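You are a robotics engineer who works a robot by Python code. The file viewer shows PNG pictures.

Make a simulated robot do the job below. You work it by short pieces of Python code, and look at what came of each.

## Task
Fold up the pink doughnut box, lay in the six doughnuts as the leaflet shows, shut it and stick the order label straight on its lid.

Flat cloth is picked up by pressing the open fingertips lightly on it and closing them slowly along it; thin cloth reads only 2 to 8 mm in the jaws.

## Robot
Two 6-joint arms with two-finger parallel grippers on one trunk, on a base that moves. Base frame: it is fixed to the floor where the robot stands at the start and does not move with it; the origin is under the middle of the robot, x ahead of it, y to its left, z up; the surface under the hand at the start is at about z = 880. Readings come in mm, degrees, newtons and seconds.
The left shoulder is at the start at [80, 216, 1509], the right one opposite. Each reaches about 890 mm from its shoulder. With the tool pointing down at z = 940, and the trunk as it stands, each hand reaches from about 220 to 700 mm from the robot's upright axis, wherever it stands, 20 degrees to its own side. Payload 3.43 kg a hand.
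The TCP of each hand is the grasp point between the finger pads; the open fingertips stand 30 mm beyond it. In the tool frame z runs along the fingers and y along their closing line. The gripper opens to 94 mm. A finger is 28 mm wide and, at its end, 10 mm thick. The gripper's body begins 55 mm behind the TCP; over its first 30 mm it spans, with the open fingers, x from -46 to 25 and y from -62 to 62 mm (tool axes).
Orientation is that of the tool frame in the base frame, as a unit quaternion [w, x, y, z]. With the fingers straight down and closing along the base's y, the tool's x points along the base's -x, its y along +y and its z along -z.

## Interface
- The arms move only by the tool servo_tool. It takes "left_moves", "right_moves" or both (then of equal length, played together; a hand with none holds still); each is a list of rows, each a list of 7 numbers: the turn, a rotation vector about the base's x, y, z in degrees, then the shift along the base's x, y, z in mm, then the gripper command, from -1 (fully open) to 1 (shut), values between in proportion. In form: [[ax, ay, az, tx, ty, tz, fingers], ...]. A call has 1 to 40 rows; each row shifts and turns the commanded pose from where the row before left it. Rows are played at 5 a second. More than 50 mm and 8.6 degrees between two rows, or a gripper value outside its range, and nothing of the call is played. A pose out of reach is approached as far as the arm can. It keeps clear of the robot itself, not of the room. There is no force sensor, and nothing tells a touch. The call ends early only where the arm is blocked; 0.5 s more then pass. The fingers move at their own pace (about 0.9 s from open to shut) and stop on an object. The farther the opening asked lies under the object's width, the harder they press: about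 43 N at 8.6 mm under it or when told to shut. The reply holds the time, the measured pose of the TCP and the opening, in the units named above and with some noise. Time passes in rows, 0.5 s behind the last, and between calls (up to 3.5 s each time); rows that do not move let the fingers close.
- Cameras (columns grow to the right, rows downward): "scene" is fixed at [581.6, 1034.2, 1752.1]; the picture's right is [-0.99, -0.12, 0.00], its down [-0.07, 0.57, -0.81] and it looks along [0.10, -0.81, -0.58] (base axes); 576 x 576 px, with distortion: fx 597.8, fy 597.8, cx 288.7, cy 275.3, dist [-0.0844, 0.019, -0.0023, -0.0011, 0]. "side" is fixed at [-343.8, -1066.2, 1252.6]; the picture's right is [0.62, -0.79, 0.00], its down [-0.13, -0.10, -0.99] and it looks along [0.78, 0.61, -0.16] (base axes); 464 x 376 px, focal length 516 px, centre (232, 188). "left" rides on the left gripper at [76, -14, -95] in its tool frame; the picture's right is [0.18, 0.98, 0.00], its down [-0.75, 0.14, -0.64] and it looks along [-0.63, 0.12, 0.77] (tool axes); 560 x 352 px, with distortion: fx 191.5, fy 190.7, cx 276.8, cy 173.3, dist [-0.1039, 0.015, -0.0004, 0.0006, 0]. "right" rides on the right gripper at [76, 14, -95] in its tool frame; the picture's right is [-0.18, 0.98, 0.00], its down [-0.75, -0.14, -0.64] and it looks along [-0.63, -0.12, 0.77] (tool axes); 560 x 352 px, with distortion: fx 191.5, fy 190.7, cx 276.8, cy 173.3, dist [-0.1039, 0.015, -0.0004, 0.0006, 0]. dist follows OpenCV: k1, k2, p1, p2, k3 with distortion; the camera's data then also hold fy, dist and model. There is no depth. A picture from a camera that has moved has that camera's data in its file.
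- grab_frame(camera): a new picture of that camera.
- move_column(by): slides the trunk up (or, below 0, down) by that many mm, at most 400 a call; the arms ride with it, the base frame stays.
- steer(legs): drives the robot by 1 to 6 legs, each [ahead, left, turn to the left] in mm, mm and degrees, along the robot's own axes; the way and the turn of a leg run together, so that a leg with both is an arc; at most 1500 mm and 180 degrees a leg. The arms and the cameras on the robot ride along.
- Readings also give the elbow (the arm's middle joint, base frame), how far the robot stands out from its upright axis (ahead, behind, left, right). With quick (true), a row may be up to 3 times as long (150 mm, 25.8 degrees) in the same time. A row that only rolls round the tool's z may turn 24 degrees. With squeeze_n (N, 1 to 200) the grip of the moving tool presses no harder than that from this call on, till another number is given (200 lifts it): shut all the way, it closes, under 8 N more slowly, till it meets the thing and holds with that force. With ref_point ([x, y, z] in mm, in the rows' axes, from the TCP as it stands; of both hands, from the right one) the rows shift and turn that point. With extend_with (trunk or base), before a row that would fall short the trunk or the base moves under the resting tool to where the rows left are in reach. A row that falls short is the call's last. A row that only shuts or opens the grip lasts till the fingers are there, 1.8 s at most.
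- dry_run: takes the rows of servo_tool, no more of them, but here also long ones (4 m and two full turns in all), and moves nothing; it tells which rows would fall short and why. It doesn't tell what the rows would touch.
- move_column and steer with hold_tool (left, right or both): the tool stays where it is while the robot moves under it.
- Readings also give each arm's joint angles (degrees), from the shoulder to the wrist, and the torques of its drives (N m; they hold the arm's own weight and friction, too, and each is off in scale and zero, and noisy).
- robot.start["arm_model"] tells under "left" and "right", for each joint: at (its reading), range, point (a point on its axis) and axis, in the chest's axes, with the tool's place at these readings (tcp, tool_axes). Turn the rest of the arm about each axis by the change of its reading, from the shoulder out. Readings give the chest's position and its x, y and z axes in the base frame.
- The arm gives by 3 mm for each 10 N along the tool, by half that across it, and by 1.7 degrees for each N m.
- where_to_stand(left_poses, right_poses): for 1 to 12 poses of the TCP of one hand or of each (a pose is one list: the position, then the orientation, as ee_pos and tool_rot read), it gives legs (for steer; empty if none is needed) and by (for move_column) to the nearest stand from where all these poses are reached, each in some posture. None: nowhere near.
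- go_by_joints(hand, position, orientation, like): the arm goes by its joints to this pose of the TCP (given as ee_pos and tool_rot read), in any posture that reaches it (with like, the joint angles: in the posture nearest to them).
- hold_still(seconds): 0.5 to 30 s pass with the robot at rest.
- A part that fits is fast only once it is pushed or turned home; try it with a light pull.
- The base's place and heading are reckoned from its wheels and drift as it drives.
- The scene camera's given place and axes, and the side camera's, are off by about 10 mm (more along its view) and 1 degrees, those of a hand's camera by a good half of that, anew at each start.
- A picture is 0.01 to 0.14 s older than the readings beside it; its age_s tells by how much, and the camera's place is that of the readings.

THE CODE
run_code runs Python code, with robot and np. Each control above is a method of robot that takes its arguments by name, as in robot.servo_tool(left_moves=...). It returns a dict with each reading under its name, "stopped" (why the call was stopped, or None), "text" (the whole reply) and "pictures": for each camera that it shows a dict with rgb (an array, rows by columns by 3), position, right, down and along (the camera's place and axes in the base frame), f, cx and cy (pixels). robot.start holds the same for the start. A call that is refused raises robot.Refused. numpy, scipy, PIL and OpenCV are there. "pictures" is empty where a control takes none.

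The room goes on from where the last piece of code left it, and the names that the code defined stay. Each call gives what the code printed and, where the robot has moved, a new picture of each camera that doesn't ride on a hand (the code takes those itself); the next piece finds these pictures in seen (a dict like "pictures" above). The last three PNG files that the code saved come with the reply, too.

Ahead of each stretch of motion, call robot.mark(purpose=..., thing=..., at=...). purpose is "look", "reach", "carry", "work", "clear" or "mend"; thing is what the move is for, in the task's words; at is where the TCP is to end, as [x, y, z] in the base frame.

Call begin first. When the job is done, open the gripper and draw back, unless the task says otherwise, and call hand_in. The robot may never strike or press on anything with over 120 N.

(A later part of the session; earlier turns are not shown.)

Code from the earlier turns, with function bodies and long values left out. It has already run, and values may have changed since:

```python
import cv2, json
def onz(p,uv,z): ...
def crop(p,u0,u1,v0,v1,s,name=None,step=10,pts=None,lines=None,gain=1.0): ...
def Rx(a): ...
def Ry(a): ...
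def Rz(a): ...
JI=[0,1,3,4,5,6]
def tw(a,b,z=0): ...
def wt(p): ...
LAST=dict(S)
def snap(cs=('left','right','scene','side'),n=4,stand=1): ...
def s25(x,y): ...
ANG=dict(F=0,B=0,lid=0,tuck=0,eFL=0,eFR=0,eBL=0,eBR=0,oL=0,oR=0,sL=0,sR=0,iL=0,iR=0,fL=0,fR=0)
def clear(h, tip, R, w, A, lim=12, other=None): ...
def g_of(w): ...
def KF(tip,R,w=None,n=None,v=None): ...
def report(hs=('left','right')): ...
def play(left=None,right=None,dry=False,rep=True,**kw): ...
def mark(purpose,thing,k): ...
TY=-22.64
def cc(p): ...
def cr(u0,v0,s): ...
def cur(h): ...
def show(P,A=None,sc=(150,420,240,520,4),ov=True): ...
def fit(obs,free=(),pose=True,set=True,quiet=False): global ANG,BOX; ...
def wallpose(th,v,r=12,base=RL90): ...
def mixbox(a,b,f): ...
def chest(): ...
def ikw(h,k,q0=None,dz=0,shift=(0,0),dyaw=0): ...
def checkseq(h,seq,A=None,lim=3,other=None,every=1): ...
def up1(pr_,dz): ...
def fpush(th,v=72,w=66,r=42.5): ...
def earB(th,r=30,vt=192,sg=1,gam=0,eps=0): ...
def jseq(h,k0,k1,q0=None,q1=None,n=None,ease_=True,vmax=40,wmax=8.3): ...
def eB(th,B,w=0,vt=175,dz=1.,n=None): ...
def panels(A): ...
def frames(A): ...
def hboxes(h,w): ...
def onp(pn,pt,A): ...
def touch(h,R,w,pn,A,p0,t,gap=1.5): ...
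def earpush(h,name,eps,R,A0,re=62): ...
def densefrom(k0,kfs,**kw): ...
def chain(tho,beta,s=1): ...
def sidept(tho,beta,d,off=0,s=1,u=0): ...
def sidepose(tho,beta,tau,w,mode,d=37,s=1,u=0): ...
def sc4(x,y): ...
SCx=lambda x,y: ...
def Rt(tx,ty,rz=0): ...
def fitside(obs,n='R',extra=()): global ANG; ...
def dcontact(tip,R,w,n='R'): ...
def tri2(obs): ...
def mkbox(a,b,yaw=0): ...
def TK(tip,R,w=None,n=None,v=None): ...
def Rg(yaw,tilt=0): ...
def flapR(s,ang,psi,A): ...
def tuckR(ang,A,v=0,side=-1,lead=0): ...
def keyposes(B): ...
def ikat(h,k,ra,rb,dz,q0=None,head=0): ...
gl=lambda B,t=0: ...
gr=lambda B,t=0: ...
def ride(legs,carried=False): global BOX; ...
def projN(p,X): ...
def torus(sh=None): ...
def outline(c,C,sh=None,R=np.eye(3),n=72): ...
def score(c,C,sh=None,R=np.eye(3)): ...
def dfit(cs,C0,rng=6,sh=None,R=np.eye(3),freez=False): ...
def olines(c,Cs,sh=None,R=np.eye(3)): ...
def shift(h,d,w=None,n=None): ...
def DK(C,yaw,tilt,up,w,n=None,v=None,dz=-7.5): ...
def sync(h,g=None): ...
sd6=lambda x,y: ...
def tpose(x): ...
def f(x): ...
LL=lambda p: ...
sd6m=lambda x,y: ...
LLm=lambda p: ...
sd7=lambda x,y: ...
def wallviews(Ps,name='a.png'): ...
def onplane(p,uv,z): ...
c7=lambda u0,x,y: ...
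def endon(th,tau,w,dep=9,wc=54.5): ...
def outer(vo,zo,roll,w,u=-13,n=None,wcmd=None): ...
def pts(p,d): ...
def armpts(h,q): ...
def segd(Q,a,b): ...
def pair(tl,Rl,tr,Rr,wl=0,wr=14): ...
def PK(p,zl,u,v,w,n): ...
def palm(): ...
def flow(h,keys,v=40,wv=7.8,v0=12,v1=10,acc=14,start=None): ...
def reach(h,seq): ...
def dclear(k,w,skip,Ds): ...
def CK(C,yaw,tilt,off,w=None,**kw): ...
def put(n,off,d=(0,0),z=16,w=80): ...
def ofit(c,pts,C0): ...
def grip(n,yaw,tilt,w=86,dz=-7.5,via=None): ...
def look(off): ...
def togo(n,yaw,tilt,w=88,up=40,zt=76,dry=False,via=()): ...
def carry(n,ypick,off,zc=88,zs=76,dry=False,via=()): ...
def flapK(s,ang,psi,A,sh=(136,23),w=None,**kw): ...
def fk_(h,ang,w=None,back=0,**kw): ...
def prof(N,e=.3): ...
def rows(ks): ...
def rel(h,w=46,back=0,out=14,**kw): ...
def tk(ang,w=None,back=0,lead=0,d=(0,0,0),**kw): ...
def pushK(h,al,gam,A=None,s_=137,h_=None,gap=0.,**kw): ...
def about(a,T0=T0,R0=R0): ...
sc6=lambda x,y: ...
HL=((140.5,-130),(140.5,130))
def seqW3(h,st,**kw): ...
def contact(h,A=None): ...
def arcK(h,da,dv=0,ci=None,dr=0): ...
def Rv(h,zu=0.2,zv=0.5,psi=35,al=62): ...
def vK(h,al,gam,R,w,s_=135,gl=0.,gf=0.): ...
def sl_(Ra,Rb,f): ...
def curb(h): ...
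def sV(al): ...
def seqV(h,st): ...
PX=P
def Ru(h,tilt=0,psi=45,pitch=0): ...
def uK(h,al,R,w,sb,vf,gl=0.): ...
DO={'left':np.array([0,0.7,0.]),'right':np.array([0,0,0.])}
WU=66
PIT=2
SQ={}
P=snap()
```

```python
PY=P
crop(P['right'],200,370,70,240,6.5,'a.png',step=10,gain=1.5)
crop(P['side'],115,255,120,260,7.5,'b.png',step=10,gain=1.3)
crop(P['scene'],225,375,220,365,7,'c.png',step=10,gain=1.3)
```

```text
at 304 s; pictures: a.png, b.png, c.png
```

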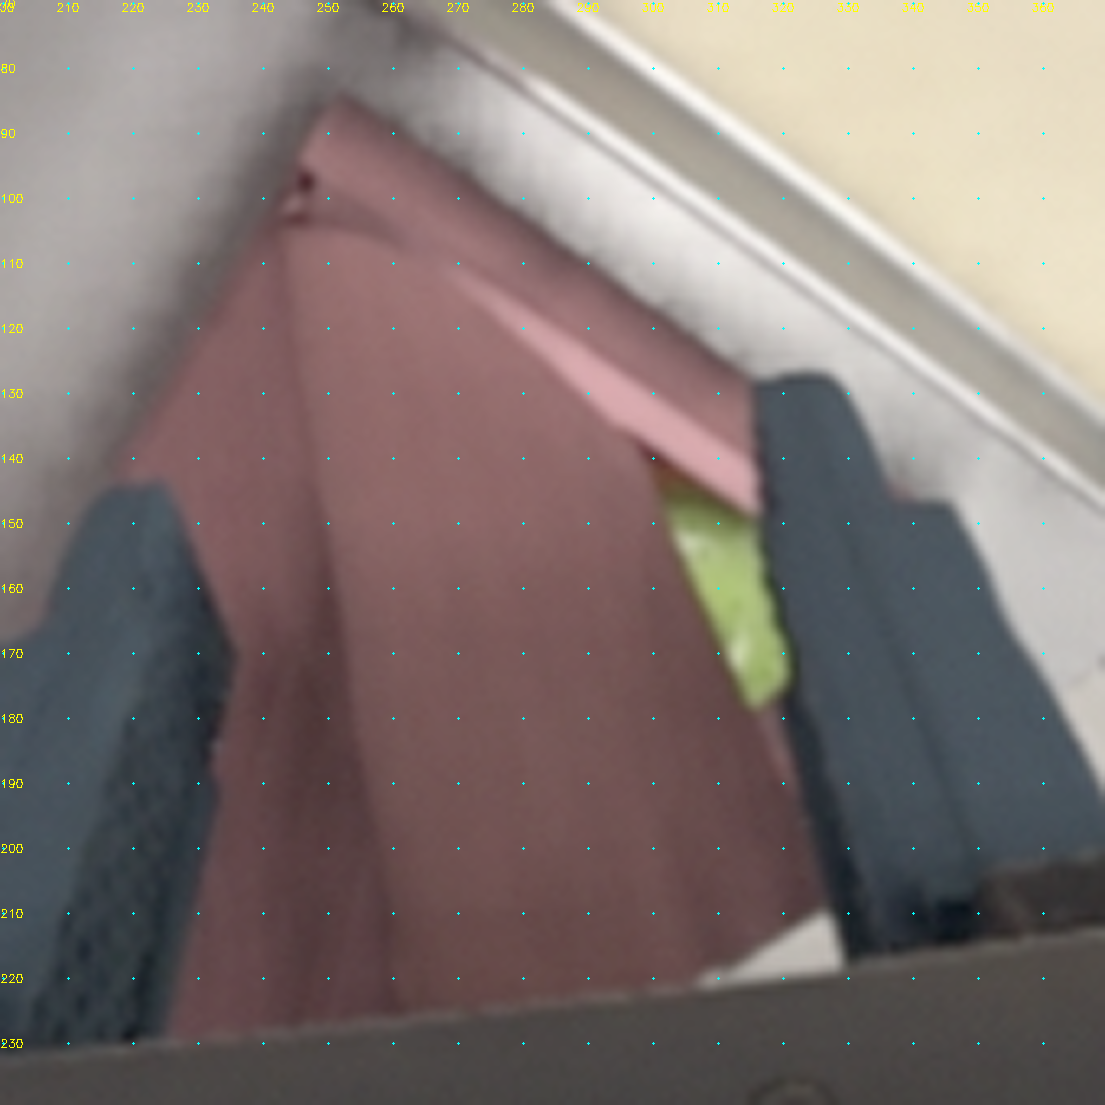

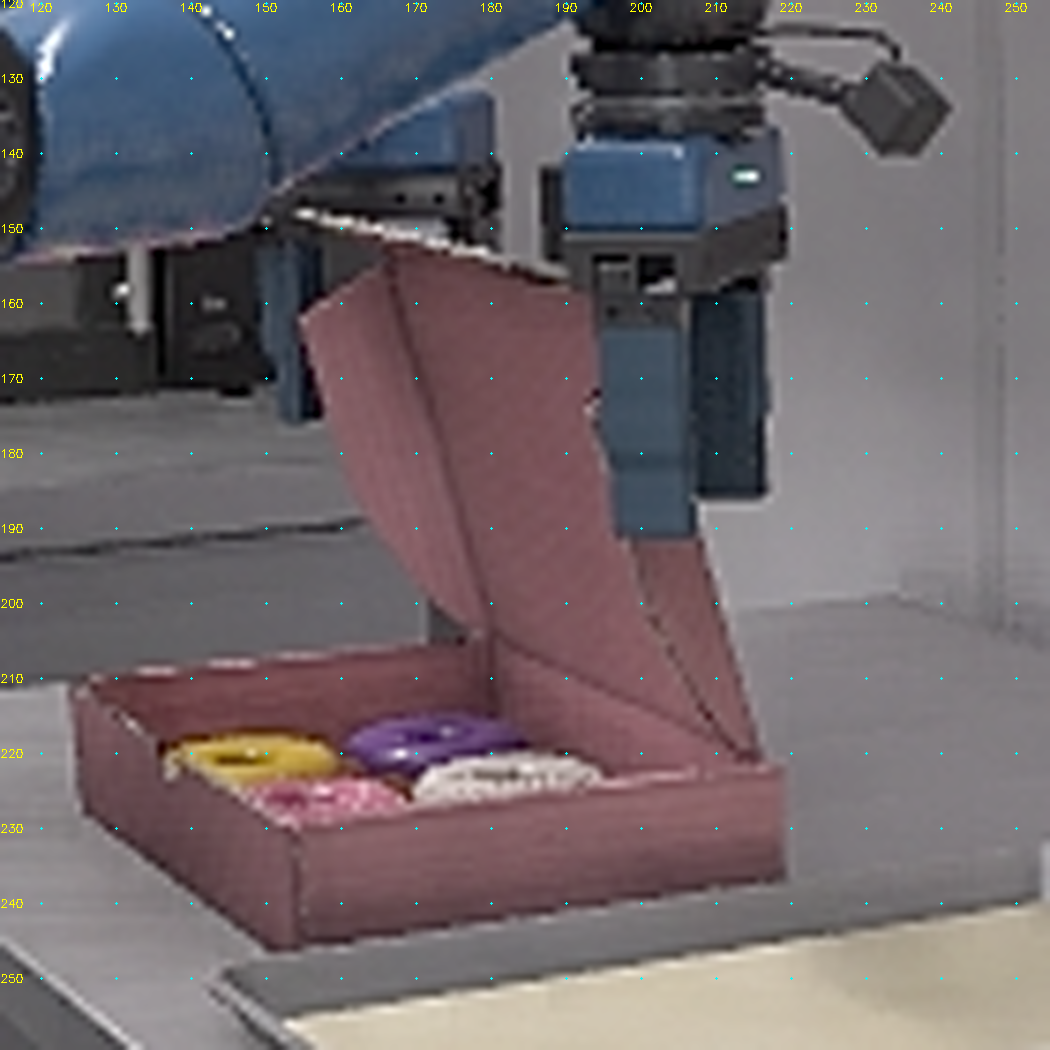

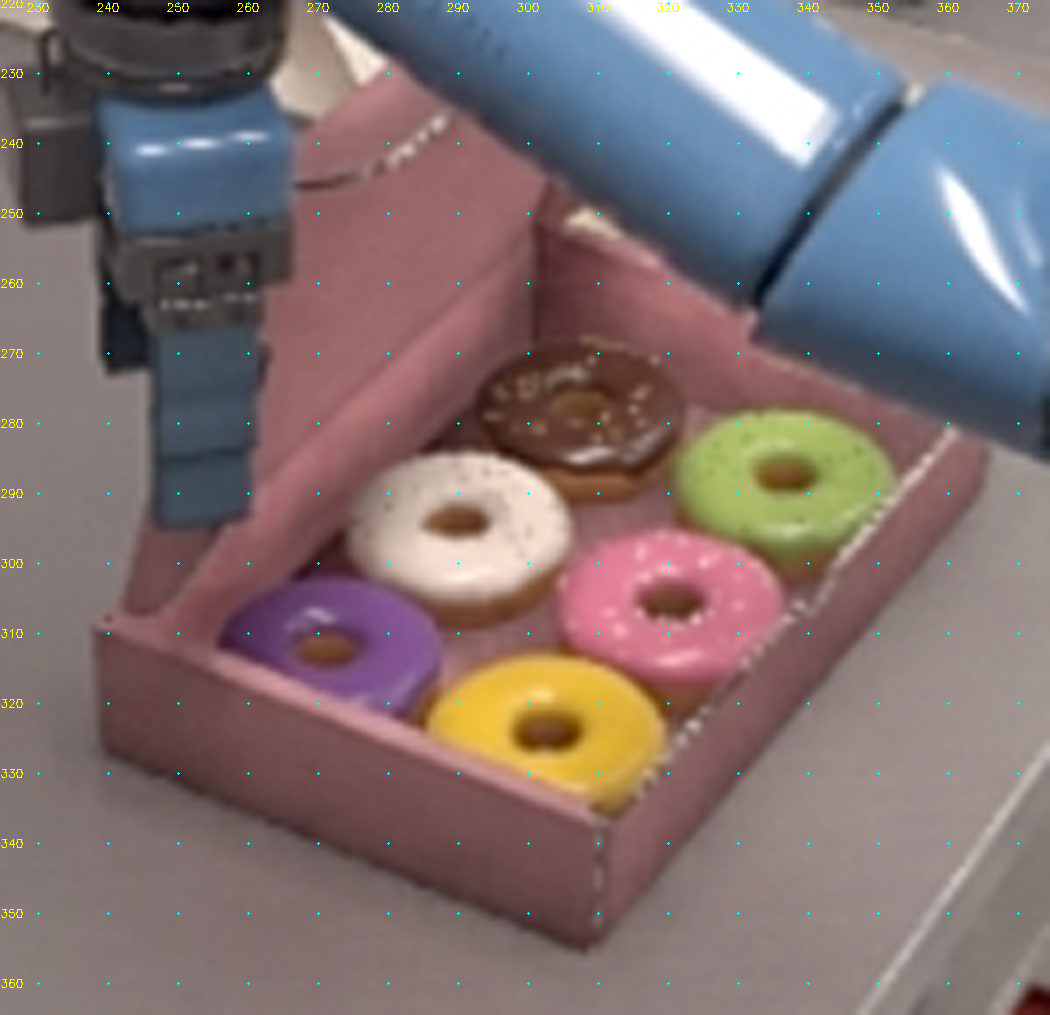

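```python
L,Rr,S=P['left'],P['right'],P['scene']
ANG.update(lid=20,fL=53,fR=54)
oR=[(Rr,'lid',((143,-124.5),(314,-124.5)),(243,107)),(Rr,'lid',((143,-124.5),(314,-124.5)),(252,165)),(Rr,'lid',((143,-124.5),(314,-124.5)),(260,220)),(Rr,'B',HL,(240,106)),(Rr,'B',HL,(218,139)),
(Rr,'fR',((216,-168),(293,-168)),(303,153)),(Rr,'fR',((216,-168),(293,-168)),(314,177)),(Rr,'fR',((293,-168),(308,-125)),(310,219)),(Rr,'fR',((293,-168),(308,-125)),(325,210)),
(Rr,'sR',((-85,-189),(85,-189)),(290,129)),(Rr,'sR',((-85,-189),(85,-189)),(314,144)),
(S,'F',((-140,-130),(-140,130)),(318,328)),(S,'F',((-140,-130),(-140,130)),(358,284)),(S,'sL',((-85,189),(85,189)),(255,314)),(S,'sL',((-85,189),(85,189)),(300,332.5)),
(L,'lid',(314,124.5),s25(650,510)),(L,'lid',((314,-122),(314,122)),s25(160,35))]
BR,AR_=fit(oR,('lid','fR'),set=True)
show(P,ANG,sc=(190,370,160,370,5)); report()
for h in ('left','right'):
    t,R=curb(h); print(h,clear(h,t,R,66,ANG,lim=15))
```

```text
box table frame [ 166.88 -384.41] -2.07 {'lid': 20.8, 'fR': 50.0} sd [2.  0.9 0.4 0.6 2.7]
  res [-0.5 -0.5  0.5  1.4  2.9 -0.6 -1.  -0.6 -0.7  2.6  3.7  2.   1.3  0.4  0.6 -4.8 -0.9  0.9]
left tip(box) [ 49.79 144.73 147.8 ] meas-cmd [-0.38  1.09  0.83] rot [-0.27 -0.37  0.08] w 66.0 q [  -1.   18.   95.    0. -111.   46.]
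right tip(box) [  57.83 -145.38  148.3 ] meas-cmd [-0.05  0.05  1.33] rot [ 0.06  0.12 -0.38] w 65.6 q [ -16.   20.   92.   -1. -110. -118.]
left [('lid', 'tip-', 2.6), ('lid', 'fing-', 5.6), ('lid', 'body', 11.7), ('tuck', 'fing-', 14.7), ('tuck', 'body', 7.7), ('fL', 'tip+', 9.3), ('fL', 'fing+', 4.8), ('fL', 'tip-', 8.3), ('fL', 'fing-', 10.8)]
right [('lid', 'tip-', 6.8), ('lid', 'fing-', 11.1), ('lid', 'body', 11.4), ('lid', 'plug', 11.5), ('tuck', 'body', 10.8), ('tuck', 'plug', 0.5), ('fR', 'tip+', 8.7), ('fR', 'fing+', 6.7), ('fR', 'tip-', 11.9), ('fR', 'fing-', 14.5)]
at 304 s; pictures: a.png, b.png, c.png
```

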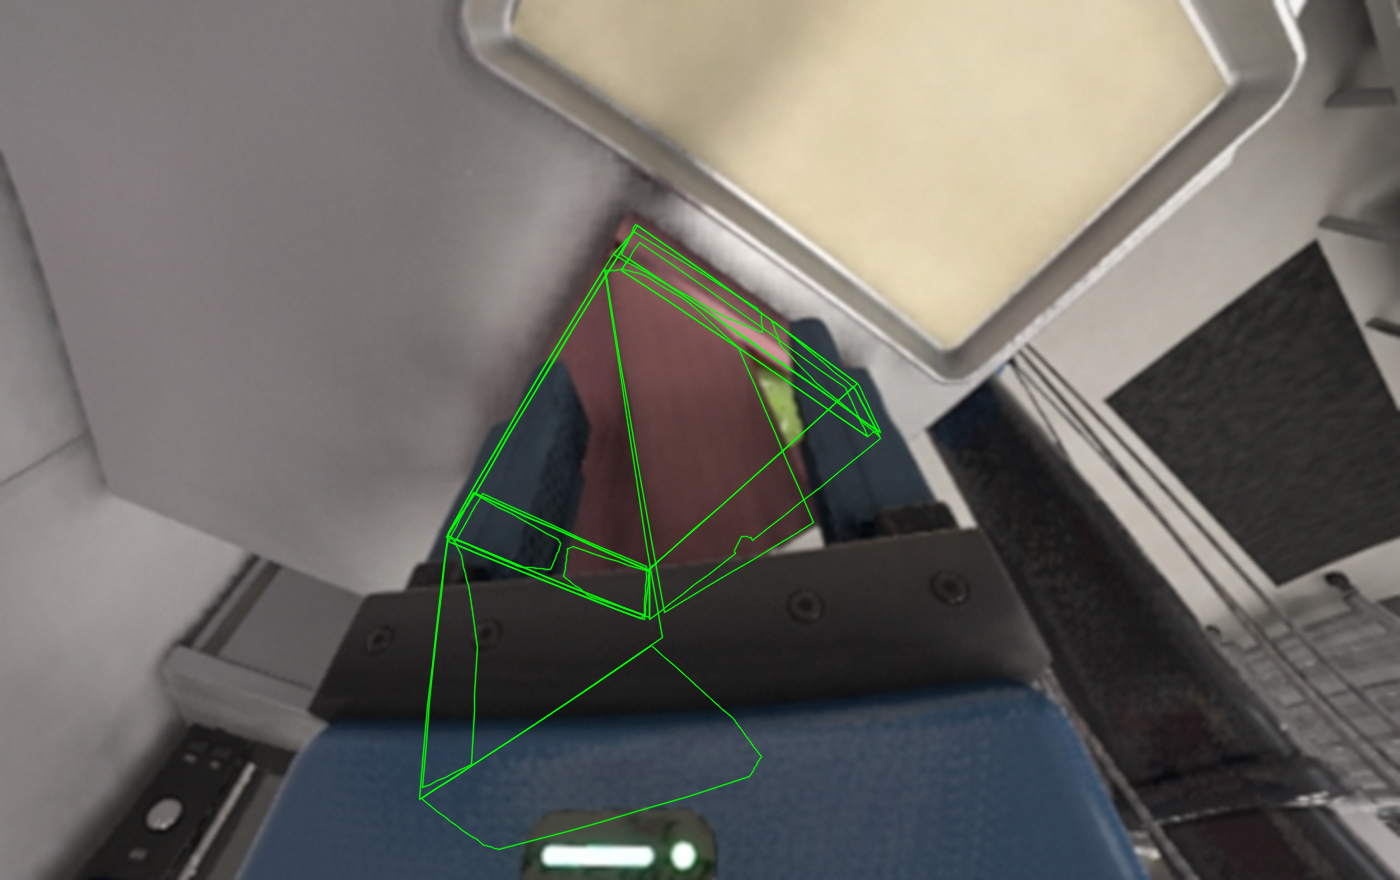

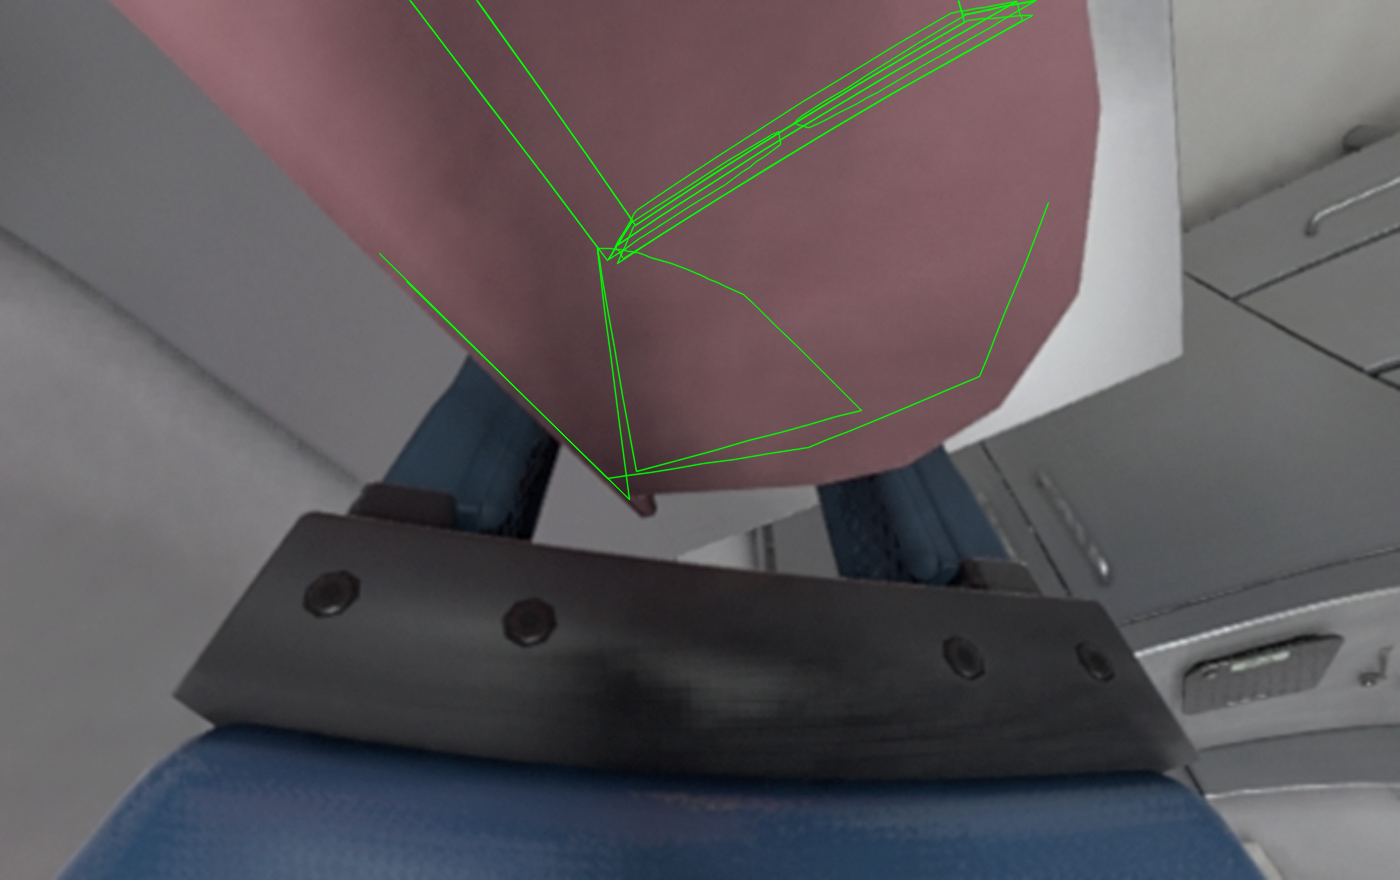

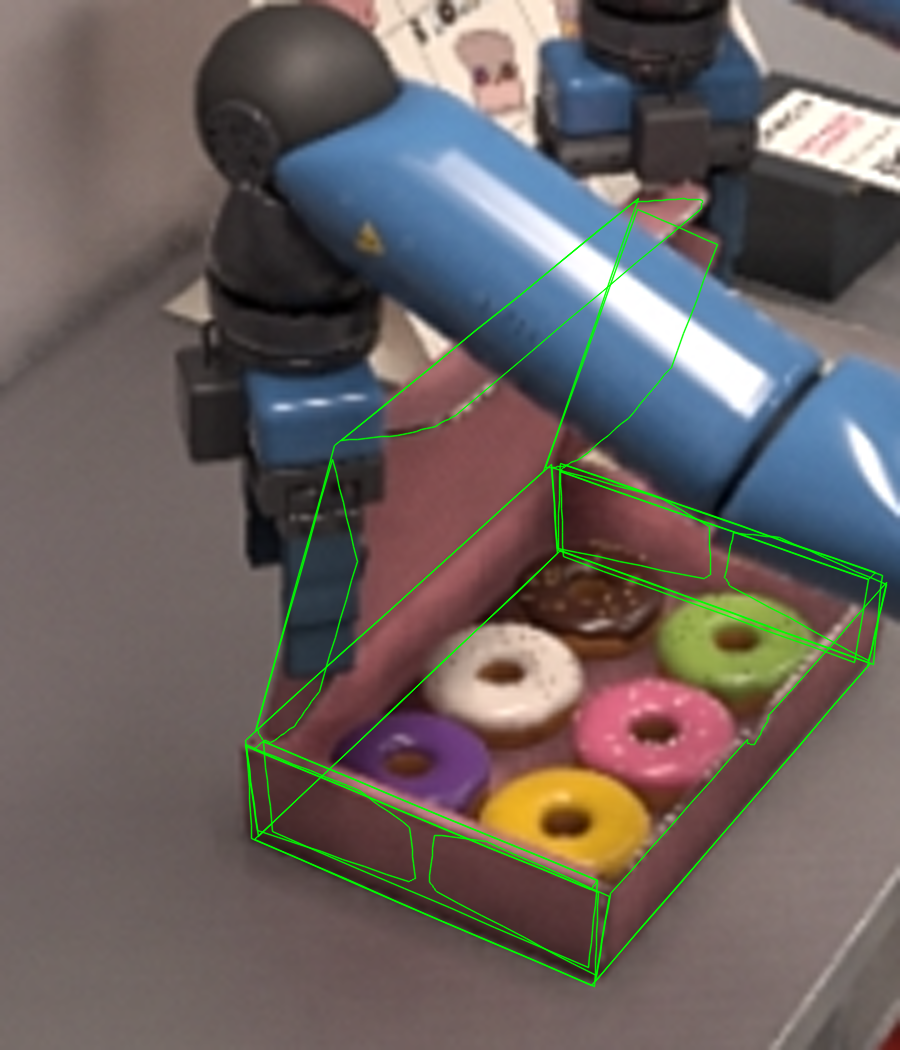

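```python
def track(pa,pb,uv,guess,r=7,S=4,win=4):
    A_=cv2.resize(pa['rgb'],None,fx=S,fy=S,interpolation=cv2.INTER_CUBIC); B_=cv2.resize(pb['rgb'],None,fx=S,fy=S,interpolation=cv2.INTER_CUBIC)
    x,y=[int(round((c+.5)*S)) for c in uv]; gx,gy=[int(round(c*S)) for c in guess]
    T=B_[y-r*S:y+r*S,x-r*S:x+r*S]; I=A_[y+gy-(r+win)*S:y+gy+(r+win)*S,x+gx-(r+win)*S:x+gx+(r+win)*S]
    m=cv2.matchTemplate(I,T,cv2.TM_CCOEFF_NORMED); j,i=np.unravel_index(m.argmax(),m.shape)
    return np.array(uv)+np.array([gx+i-win*S,gy+j-win*S])/S,m.max()
pts=[((271,312),28),((302.5,324),28),((320,305.5),28),((289.5,294),28),((336.5,287),28),((239,310),55),((308.5,353),0),((310,336),55)]
a_,b_=[],[]
for uv,z in pts:
    u0,sc_=track(PX['scene'],PY['scene'],uv,(-6,-2.5))
    pa=wt(onz(cc(PX['scene']),u0,881+z))[:2]; pb=wt(onz(cc(PY['scene']),np.array(uv,float),881+z))[:2]
    print(uv,round(sc_,2),pa.round(1),(pb-pa).round(1)); 
    if sc_>.75: a_.append(pa); b_.append(pb)
a_,b_=np.array(a_),np.array(b_); ca,cb=a_.mean(0),b_.mean(0); Hh=(a_-ca).T@(b_-cb); th=np.degrees(np.arctan2(Hh[0,1]-Hh[1,0],Hh[0,0]+Hh[1,1]))
c0=np.array([185.6,-387.3]); print(th, Rz(th)[:2,:2]@(c0-ca)+cb)
```

```text
(271, 312) 0.92 [ 226.6 -307.4] [-15.8  -0. ]
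(302.5, 324) 0.98 [ 146.  -307.3] [-15.9   0.5]
(320, 305.5) 0.98 [ 144.5 -384. ] [-17.5   0.3]
(289.5, 294) 0.96 [ 225.4 -384.4] [-17.4  -1.3]
(336.5, 287) 0.38 [ 139.1 -478.5] [-13.6  12.8]
(239, 310) 0.92 [ 272.1 -248. ] [-15.1  -1.9]
(308.5, 353) 0.98 [ 104.  -260.8] [-15.6   1.7]
(310, 336) 0.98 [  98.3 -254.4] [-14.8   1.3]
-1.0313000718502874 [ 168.12 -387.42]
at 304 s; pictures: none, as the robot has not moved
```

```python
BOX=dict(o=np.array([*tw(168.1,-387.4,0)[:2],881.]),yaw=TY-1.5)
B_,A_=fit(oR[:9]+oR[-2:],('lid','fR'),pose=False,set=False)
ANG.update(lid=20,fL=52,fR=53); report()
for h in ('left','right'):
    t,R=curb(h); print(h,t,clear(h,t,R,66,ANG,lim=12))
def edge_n(h,tip,R,w,A):
    "n-offset of the front finger's inner long edge at the tip and at the flap's corner"
    s=1 if h=='left' else -1; F=frames(A); p0=onp('lid',(140.5,0),A); c=F['lid'][:3,0]; n=F['lid'][:3,2]
    C=np.array([[x,w/2+2,-3] for x in (-12,12)])@R.T+tip-p0; f=C[(s*C[:,1]).argmin()]
    t=(152.5-f@c)/(-R[:,2]@c); return round(f@c),round(f@n,1),round((f-t*R[:,2])@n,1)
for h in ('left','right'):
    t,R=curb(h); print(h,'now',edge_n(h,t,R,66,ANG))
    for w in (58,60):
      for al,tilt,vf,sb in ((75,0,153,96),(74.5,3,138,94),(74,5,123,92)):
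        R=Ru(h,tilt,45,PIT); k,tip,A,ct=uK(h,al,R,w,sb,vf)
        print(h,w,al,tip.round(1),ct,edge_n(h,tip,R,w,A),[c for c in clear(h,tip,R,w,A,lim=6) if c[0][0]!='f'])
```

```text
box table frame [ 168.1 -387.4] -1.51 {'lid': 21.0, 'fR': 54.9} sd [0.  0.  0.  0.2 3.1]
  res [-1.1 -0.8  0.4 -0.6  1.5 -1.  -1.4 -2.  -1.7 -8.2 -6.2  1. ]
left tip(box) [ 49.94 147.18 147.8 ] meas-cmd [-0.37  1.09  0.83] rot [-0.27 -0.37  0.08] w 66.0 q [  -1.   18.   95.    0. -111.   46.]
right tip(box) [  55.07 -143.    148.3 ] meas-cmd [-0.05  0.05  1.33] rot [ 0.06  0.11 -0.38] w 65.6 q [ -16.   20.   92.   -1. -110. -118.]
left [ 50.12 146.23 146.97] [('lid', 'tip-', 2.8), ('lid', 'fing-', 5.9), ('lid', 'body', 11.1), ('tuck', 'body', 7.2), ('fL', 'fing+', 7.5), ('fL', 'tip-', 5.8), ('fL', 'fing-', 7.8)]
right [  55.19 -143.08  146.97] [('lid', 'tip-', 2.8), ('lid', 'fing-', 6.3), ('lid', 'body', 11.0), ('lid', 'plug', 11.0), ('tuck', 'body', 8.0), ('tuck', 'plug', -0.9), ('fR', 'tip+', 8.1), ('fR', 'fing+', 5.6), ('fR', 'tip-', 10.9)]
left now (112, np.float64(48.3), np.float64(38.9))
left 58 75 [ 56.  141.2 143.3] {'back_v': 111, 'front': (106, np.float64(40.5))} (106, np.float64(40.5), np.float64(29.8)) [('lid', 'tip-', 2.0), ('lid', 'fing-', 5.0), ('tuck', 'body', 4.4)]
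left 58 74.5 [ 55.8 126.  139.6] {'back_v': 96, 'front': (102, np.float64(41.0))} (102, np.float64(40.9), np.float64(28.9)) [('lid', 'tip-', 2.5), ('lid', 'body', 4.2), ('tuck', 'body', -1.3)]
left 58 74 [ 55.6 110.9 136.5] {'back_v': 81, 'front': (99, np.float64(41.3))} (99, np.float64(41.2), np.float64(28.0)) [('lid', 'tip-', 2.7), ('lid', 'body', 0.5), ('tuck', 'body', -4.7)]
left 60 75 [ 55.3 140.4 143.3] {'back_v': 109, 'front': (106, np.float64(41.9))} (106, np.float64(41.9), np.float64(31.3)) [('lid', 'tip-', 1.0), ('lid', 'fing-', 4.0), ('tuck', 'body', 4.3)]
left 60 74.5 [ 55.1 125.3 139.6] {'back_v': 94, 'front': (103, np.float64(42.3))} (103, np.float64(42.3), np.float64(30.4)) [('lid', 'tip-', 1.6), ('lid', 'fing-', 5.6), ('lid', 'body', 4.2), ('tuck', 'body', -1.3)]
left 60 74 [ 54.9 110.2 136.4] {'back_v': 80, 'front': (99, np.float64(42.7))} (99, np.float64(42.6), np.float64(29.4)) [('lid', 'tip-', 1.7), ('lid', 'body', 0.3), ('tuck', 'body', -4.9)]
right now (110, np.float64(42.8), np.float64(33.1))
right 58 75 [  56.  -141.2  143.3] {'back_v': 111, 'front': (106, np.float64(40.5))} (106, np.float64(40.5), np.float64(29.8)) [('lid', 'tip-', 2.0), ('lid', 'fing-', 5.0), ('tuck', 'body', 4.4), ('tuck', 'plug', -4.5)]
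right 58 74.5 [  55.8 -126.   139.6] {'back_v': 96, 'front': (102, np.float64(41.0))} (102, np.float64(40.9), np.float64(28.9)) [('lid', 'tip-', 2.5), ('lid', 'body', 4.2), ('lid', 'plug', 5.4), ('tuck', 'body', -1.3), ('tuck', 'plug', -7.0)]
right 58 74 [  55.6 -110.9  136.5] {'back_v': 81, 'front': (99, np.float64(41.3))} (99, np.float64(41.2), np.float64(28.0)) [('lid', 'tip-', 2.7), ('lid', 'body', 0.5), ('lid', 'plug', 3.2), ('tuck', 'body', -4.7), ('tuck', 'plug', -8.4)]
right 60 75 [  55.3 -140.4  143.3] {'back_v': 109, 'front': (106, np.float64(41.9))} (106, np.float64(41.9), np.float64(31.3)) [('lid', 'tip-', 1.0), ('lid', 'fing-', 4.0), ('tuck', 'body', 4.3), ('tuck', 'plug', -4.5)]
right 60 74.5 [  55.1 -125.3  139.6] {'back_v': 94, 'front': (103, np.float64(42.3))} (103, np.float64(42.3), np.float64(30.4)) [('lid', 'tip-', 1.6), ('lid', 'fing-', 5.6), ('lid', 'body', 4.2), ('lid', 'plug', 5.5), ('tuck', 'body', -1.3), ('tuck', 'plug', -7.1)]
right 60 74 [  54.9 -110.2  136.4] {'back_v': 80, 'front': (99, np.float64(42.7))} (99, np.float64(42.6), np.float64(29.4)) [('lid', 'tip-', 1.7), ('lid', 'body', 0.3), ('lid', 'plug', 3.4), ('tuck', 'body', -4.9), ('tuck', 'plug', -8.4)]
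at 304 s; pictures: none, as the robot has not moved
```

```python
WU=59
def seqU(h,st):
    ks=[]
    for al,tilt,vf,sb,v in st:
        R=Ru(h,tilt,45,PIT); k,tip,A,ct=uK(h,al,R,WU,sb,vf); k['v']=v; k['r']=5; ks.append(k)
        if h=='left': print(al,tip.round(1),ct,edge_n(h,tip,R,WU,A),[c for c in clear(h,tip,R,WU,dict(A,fL=90),lim=4) if c[0][0]!='f'])
    return ks
st=[(74,0,156,98,3),(74,2,140,97,6),(73,5,124,96,6)]
SQ={h:flow(h,seqU(h,st),v=6,v0=3,v1=4) for h in ('left','right')}
for h in SQ:
    SQ[h]=[(T,R,g_of(WU)) for T,R,g in SQ[h]]; reach(h,SQ[h])
mark('work','side flaps of the lid',SQ['right'][-1][0])
r=play(SQ['left'],SQ['right'])
ANG.update(lid=95-73,fL=91,fR=91)
P=snap(); show(P,ANG,sc=(190,370,160,370,5))
```

```text
74 [ 53.5 143.8 144.9] {'back_v': 113, 'front': (109, np.float64(41.0))} (109, np.float64(41.0), np.float64(30.2)) [('lid', 'tip-', 3.2)]
74 [ 53.8 127.7 142.8] {'back_v': 97, 'front': (107, np.float64(41.4))} (107, np.float64(41.4), np.float64(29.9)) [('lid', 'tip-', 2.9), ('tuck', 'body', 2.3)]
73 [ 52.5 111.6 139.9] {'back_v': 81, 'front': (104, np.float64(41.8))} (104, np.float64(41.8), np.float64(28.8)) [('lid', 'tip-', 2.4), ('tuck', 'body', -2.9)]
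7 rows; ik err 0.0 q min [  -3.   18.   93.    0. -111.   45.] max [  -2.   19.   94.    5. -109.   48.] max step [0. 0. 0. 1. 0. 1.]
7 rows; ik err 0.0 q min [ -17.   20.   90.   -0. -110. -117.] max [ -16.   20.   92.    4. -107. -114.] max step [0. 0. 0. 1. 1. 1.]
t 305.5 chest z 1506.4
left tip(box) [ 52.33 111.54 142.56] meas-cmd [-0.18 -0.72  2.7 ] rot [-0.04 -0.07 -0.49] w 59.2 q [  -3.   18.   93.    5. -109.   48.]
right tip(box) [  51.23 -110.06  140.79] meas-cmd [-1.22  1.64  0.94] rot [-0.19  0.11 -0.2 ] w 59.3 q [ -17.   20.   91.    4. -107. -114.]
at 306 s; pictures: scene, side, a.png, b.png, c.png
```

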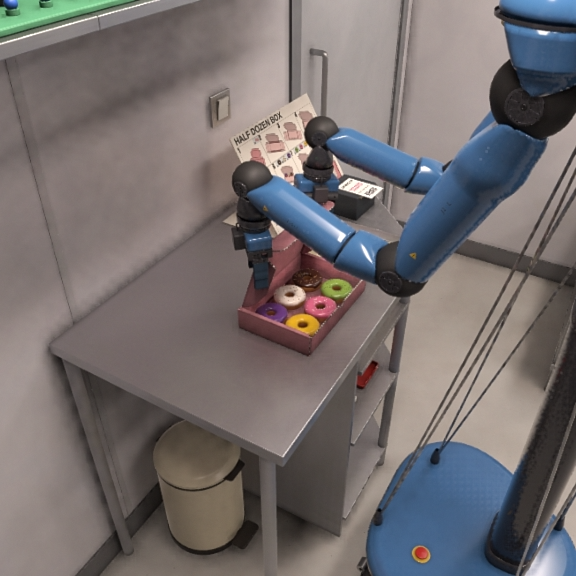

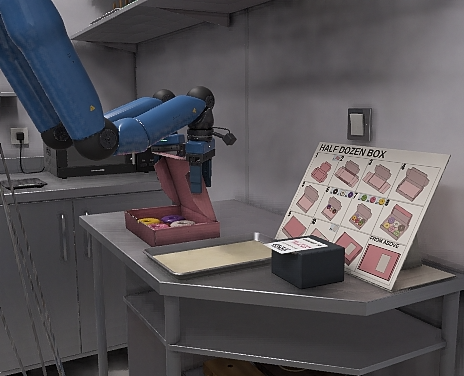

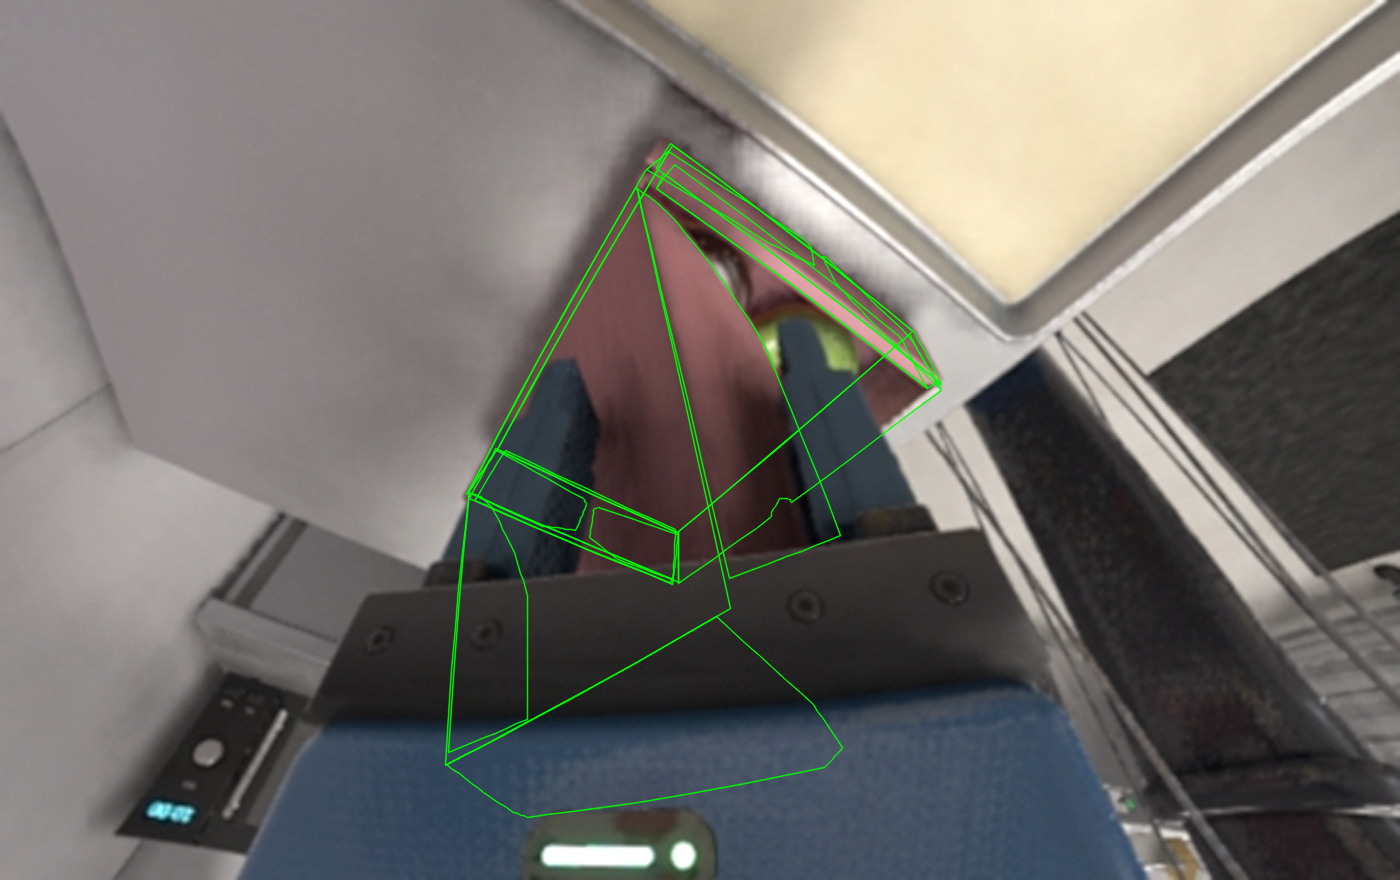

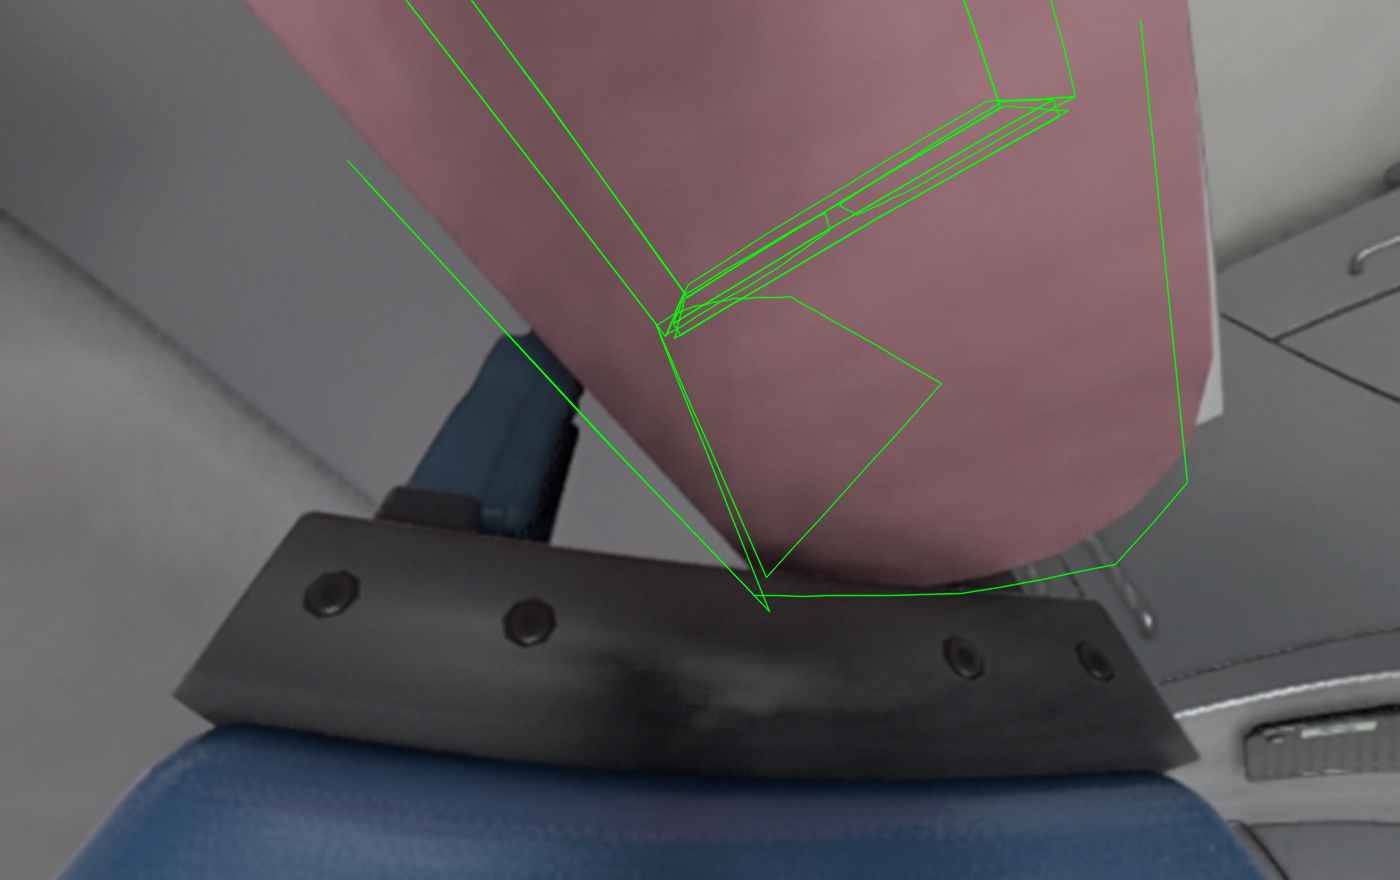

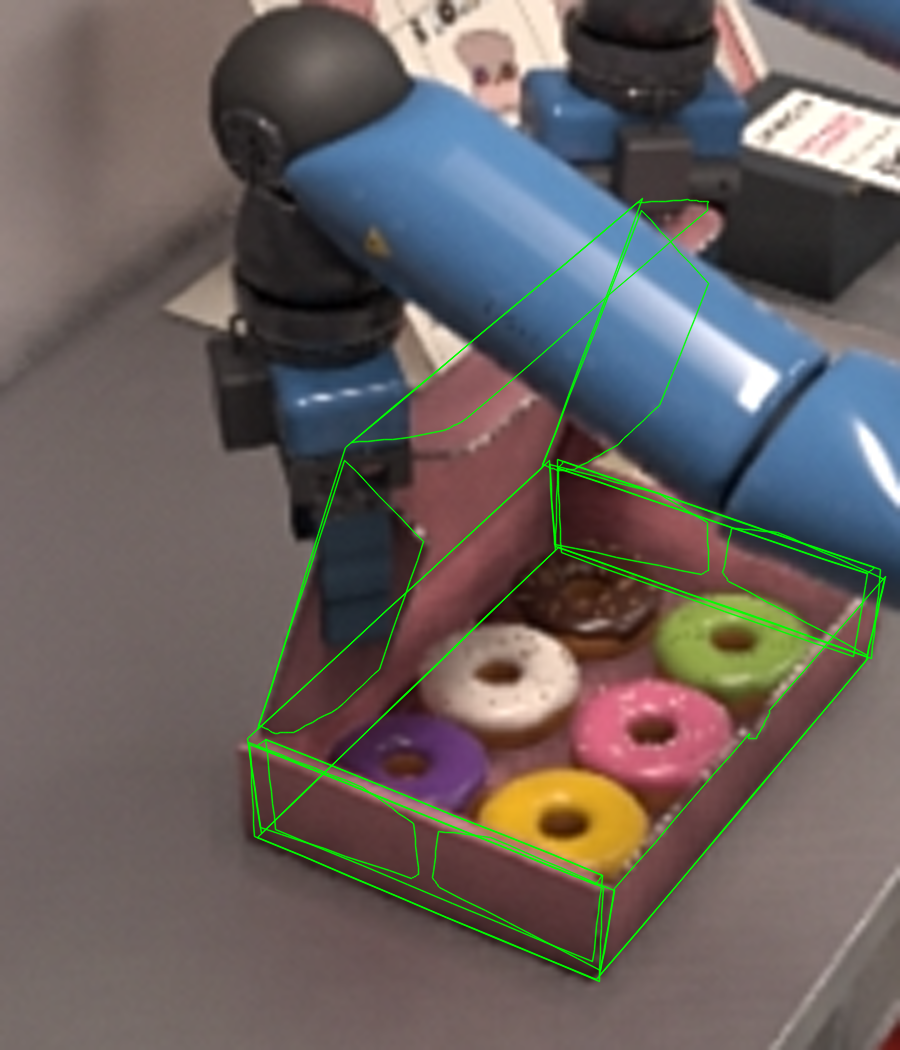

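```python
st=[(69,5,124,95.5,5),(65,5.5,124,93.5,6),(60,6,124,90,6),(55,6.5,124,86,6),(50,7,124,83,6),(45,8,124,82,6)]
SQ={h:flow(h,seqU(h,st),v=6,v0=4,v1=4) for h in ('left','right')}
for h in SQ: reach(h,SQ[h])
mark('work','lid of the box',SQ['right'][-1][0])
r=play(SQ['left'],SQ['right'])
ANG.update(lid=95-45,fL=91,fR=91)
P=snap(); show(P,ANG,sc=(190,370,160,370,5))
```

```text
69 [ 46.3 111.6 137.4] {'back_v': 81, 'front': (107, np.float64(41.2))} (107, np.float64(41.1), np.float64(25.4)) [('lid', 'tip-', 2.2), ('tuck', 'body', 0.4)]
65 [ 40.9 111.6 133. ] {'back_v': 81, 'front': (107, np.float64(40.4))} (108, np.float64(40.4), np.float64(21.3)) [('lid', 'tip-', 2.3), ('tuck', 'body', 3.1)]
60 [ 35.3 111.6 126.2] {'back_v': 81, 'front': (107, np.float64(39.2))} (107, np.float64(39.2), np.float64(15.2)) [('lid', 'tip-', 2.3)]
55 [ 30.8 111.6 118.7] {'back_v': 81, 'front': (107, np.float64(37.8))} (107, np.float64(37.7), np.float64(8.0)) [('lid', 'tip-', 2.7)]
50 [ 26.6 111.5 111.8] {'back_v': 81, 'front': (107, np.float64(36.1))} (107, np.float64(36.0), np.float64(0.4)) [('lid', 'tip-', 1.9)]
45 [ 21.7 111.5 105.9] {'back_v': 81, 'front': (109, np.float64(34.4))} (109, np.float64(34.2), np.float64(-6.5)) [('lid', 'tip-', 1.7)]
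9 rows; ik err 0.0 q min [  -3.   12.   93.    5. -109.   47.] max [  -2.   18.   95.    8. -105.   48.] max step [0. 1. 1. 1. 1. 0.]
9 rows; ik err 0.0 q min [ -17.   14.   91.    4. -107. -114.] max [ -17.   19.   93.    7. -102. -114.] max step [0. 1. 1. 1. 1. 0.]
t 307.7 chest z 1505.9
left tip(box) [ 22.47 112.16 106.24] meas-cmd [0.59 0.13 0.26] rot [-0.36 -0.3  -0.26] w 59.5 q [  -1.   12.   95.    9. -105.   46.]
right tip(box) [  21.99 -110.32  107.06] meas-cmd [0.19 1.35 1.13] rot [-0.28 -0.09 -0.07] w 59.2 q [ -17.   14.   93.    7. -103. -114.]
at 308 s; pictures: scene, side, a.png, b.png, c.png
```

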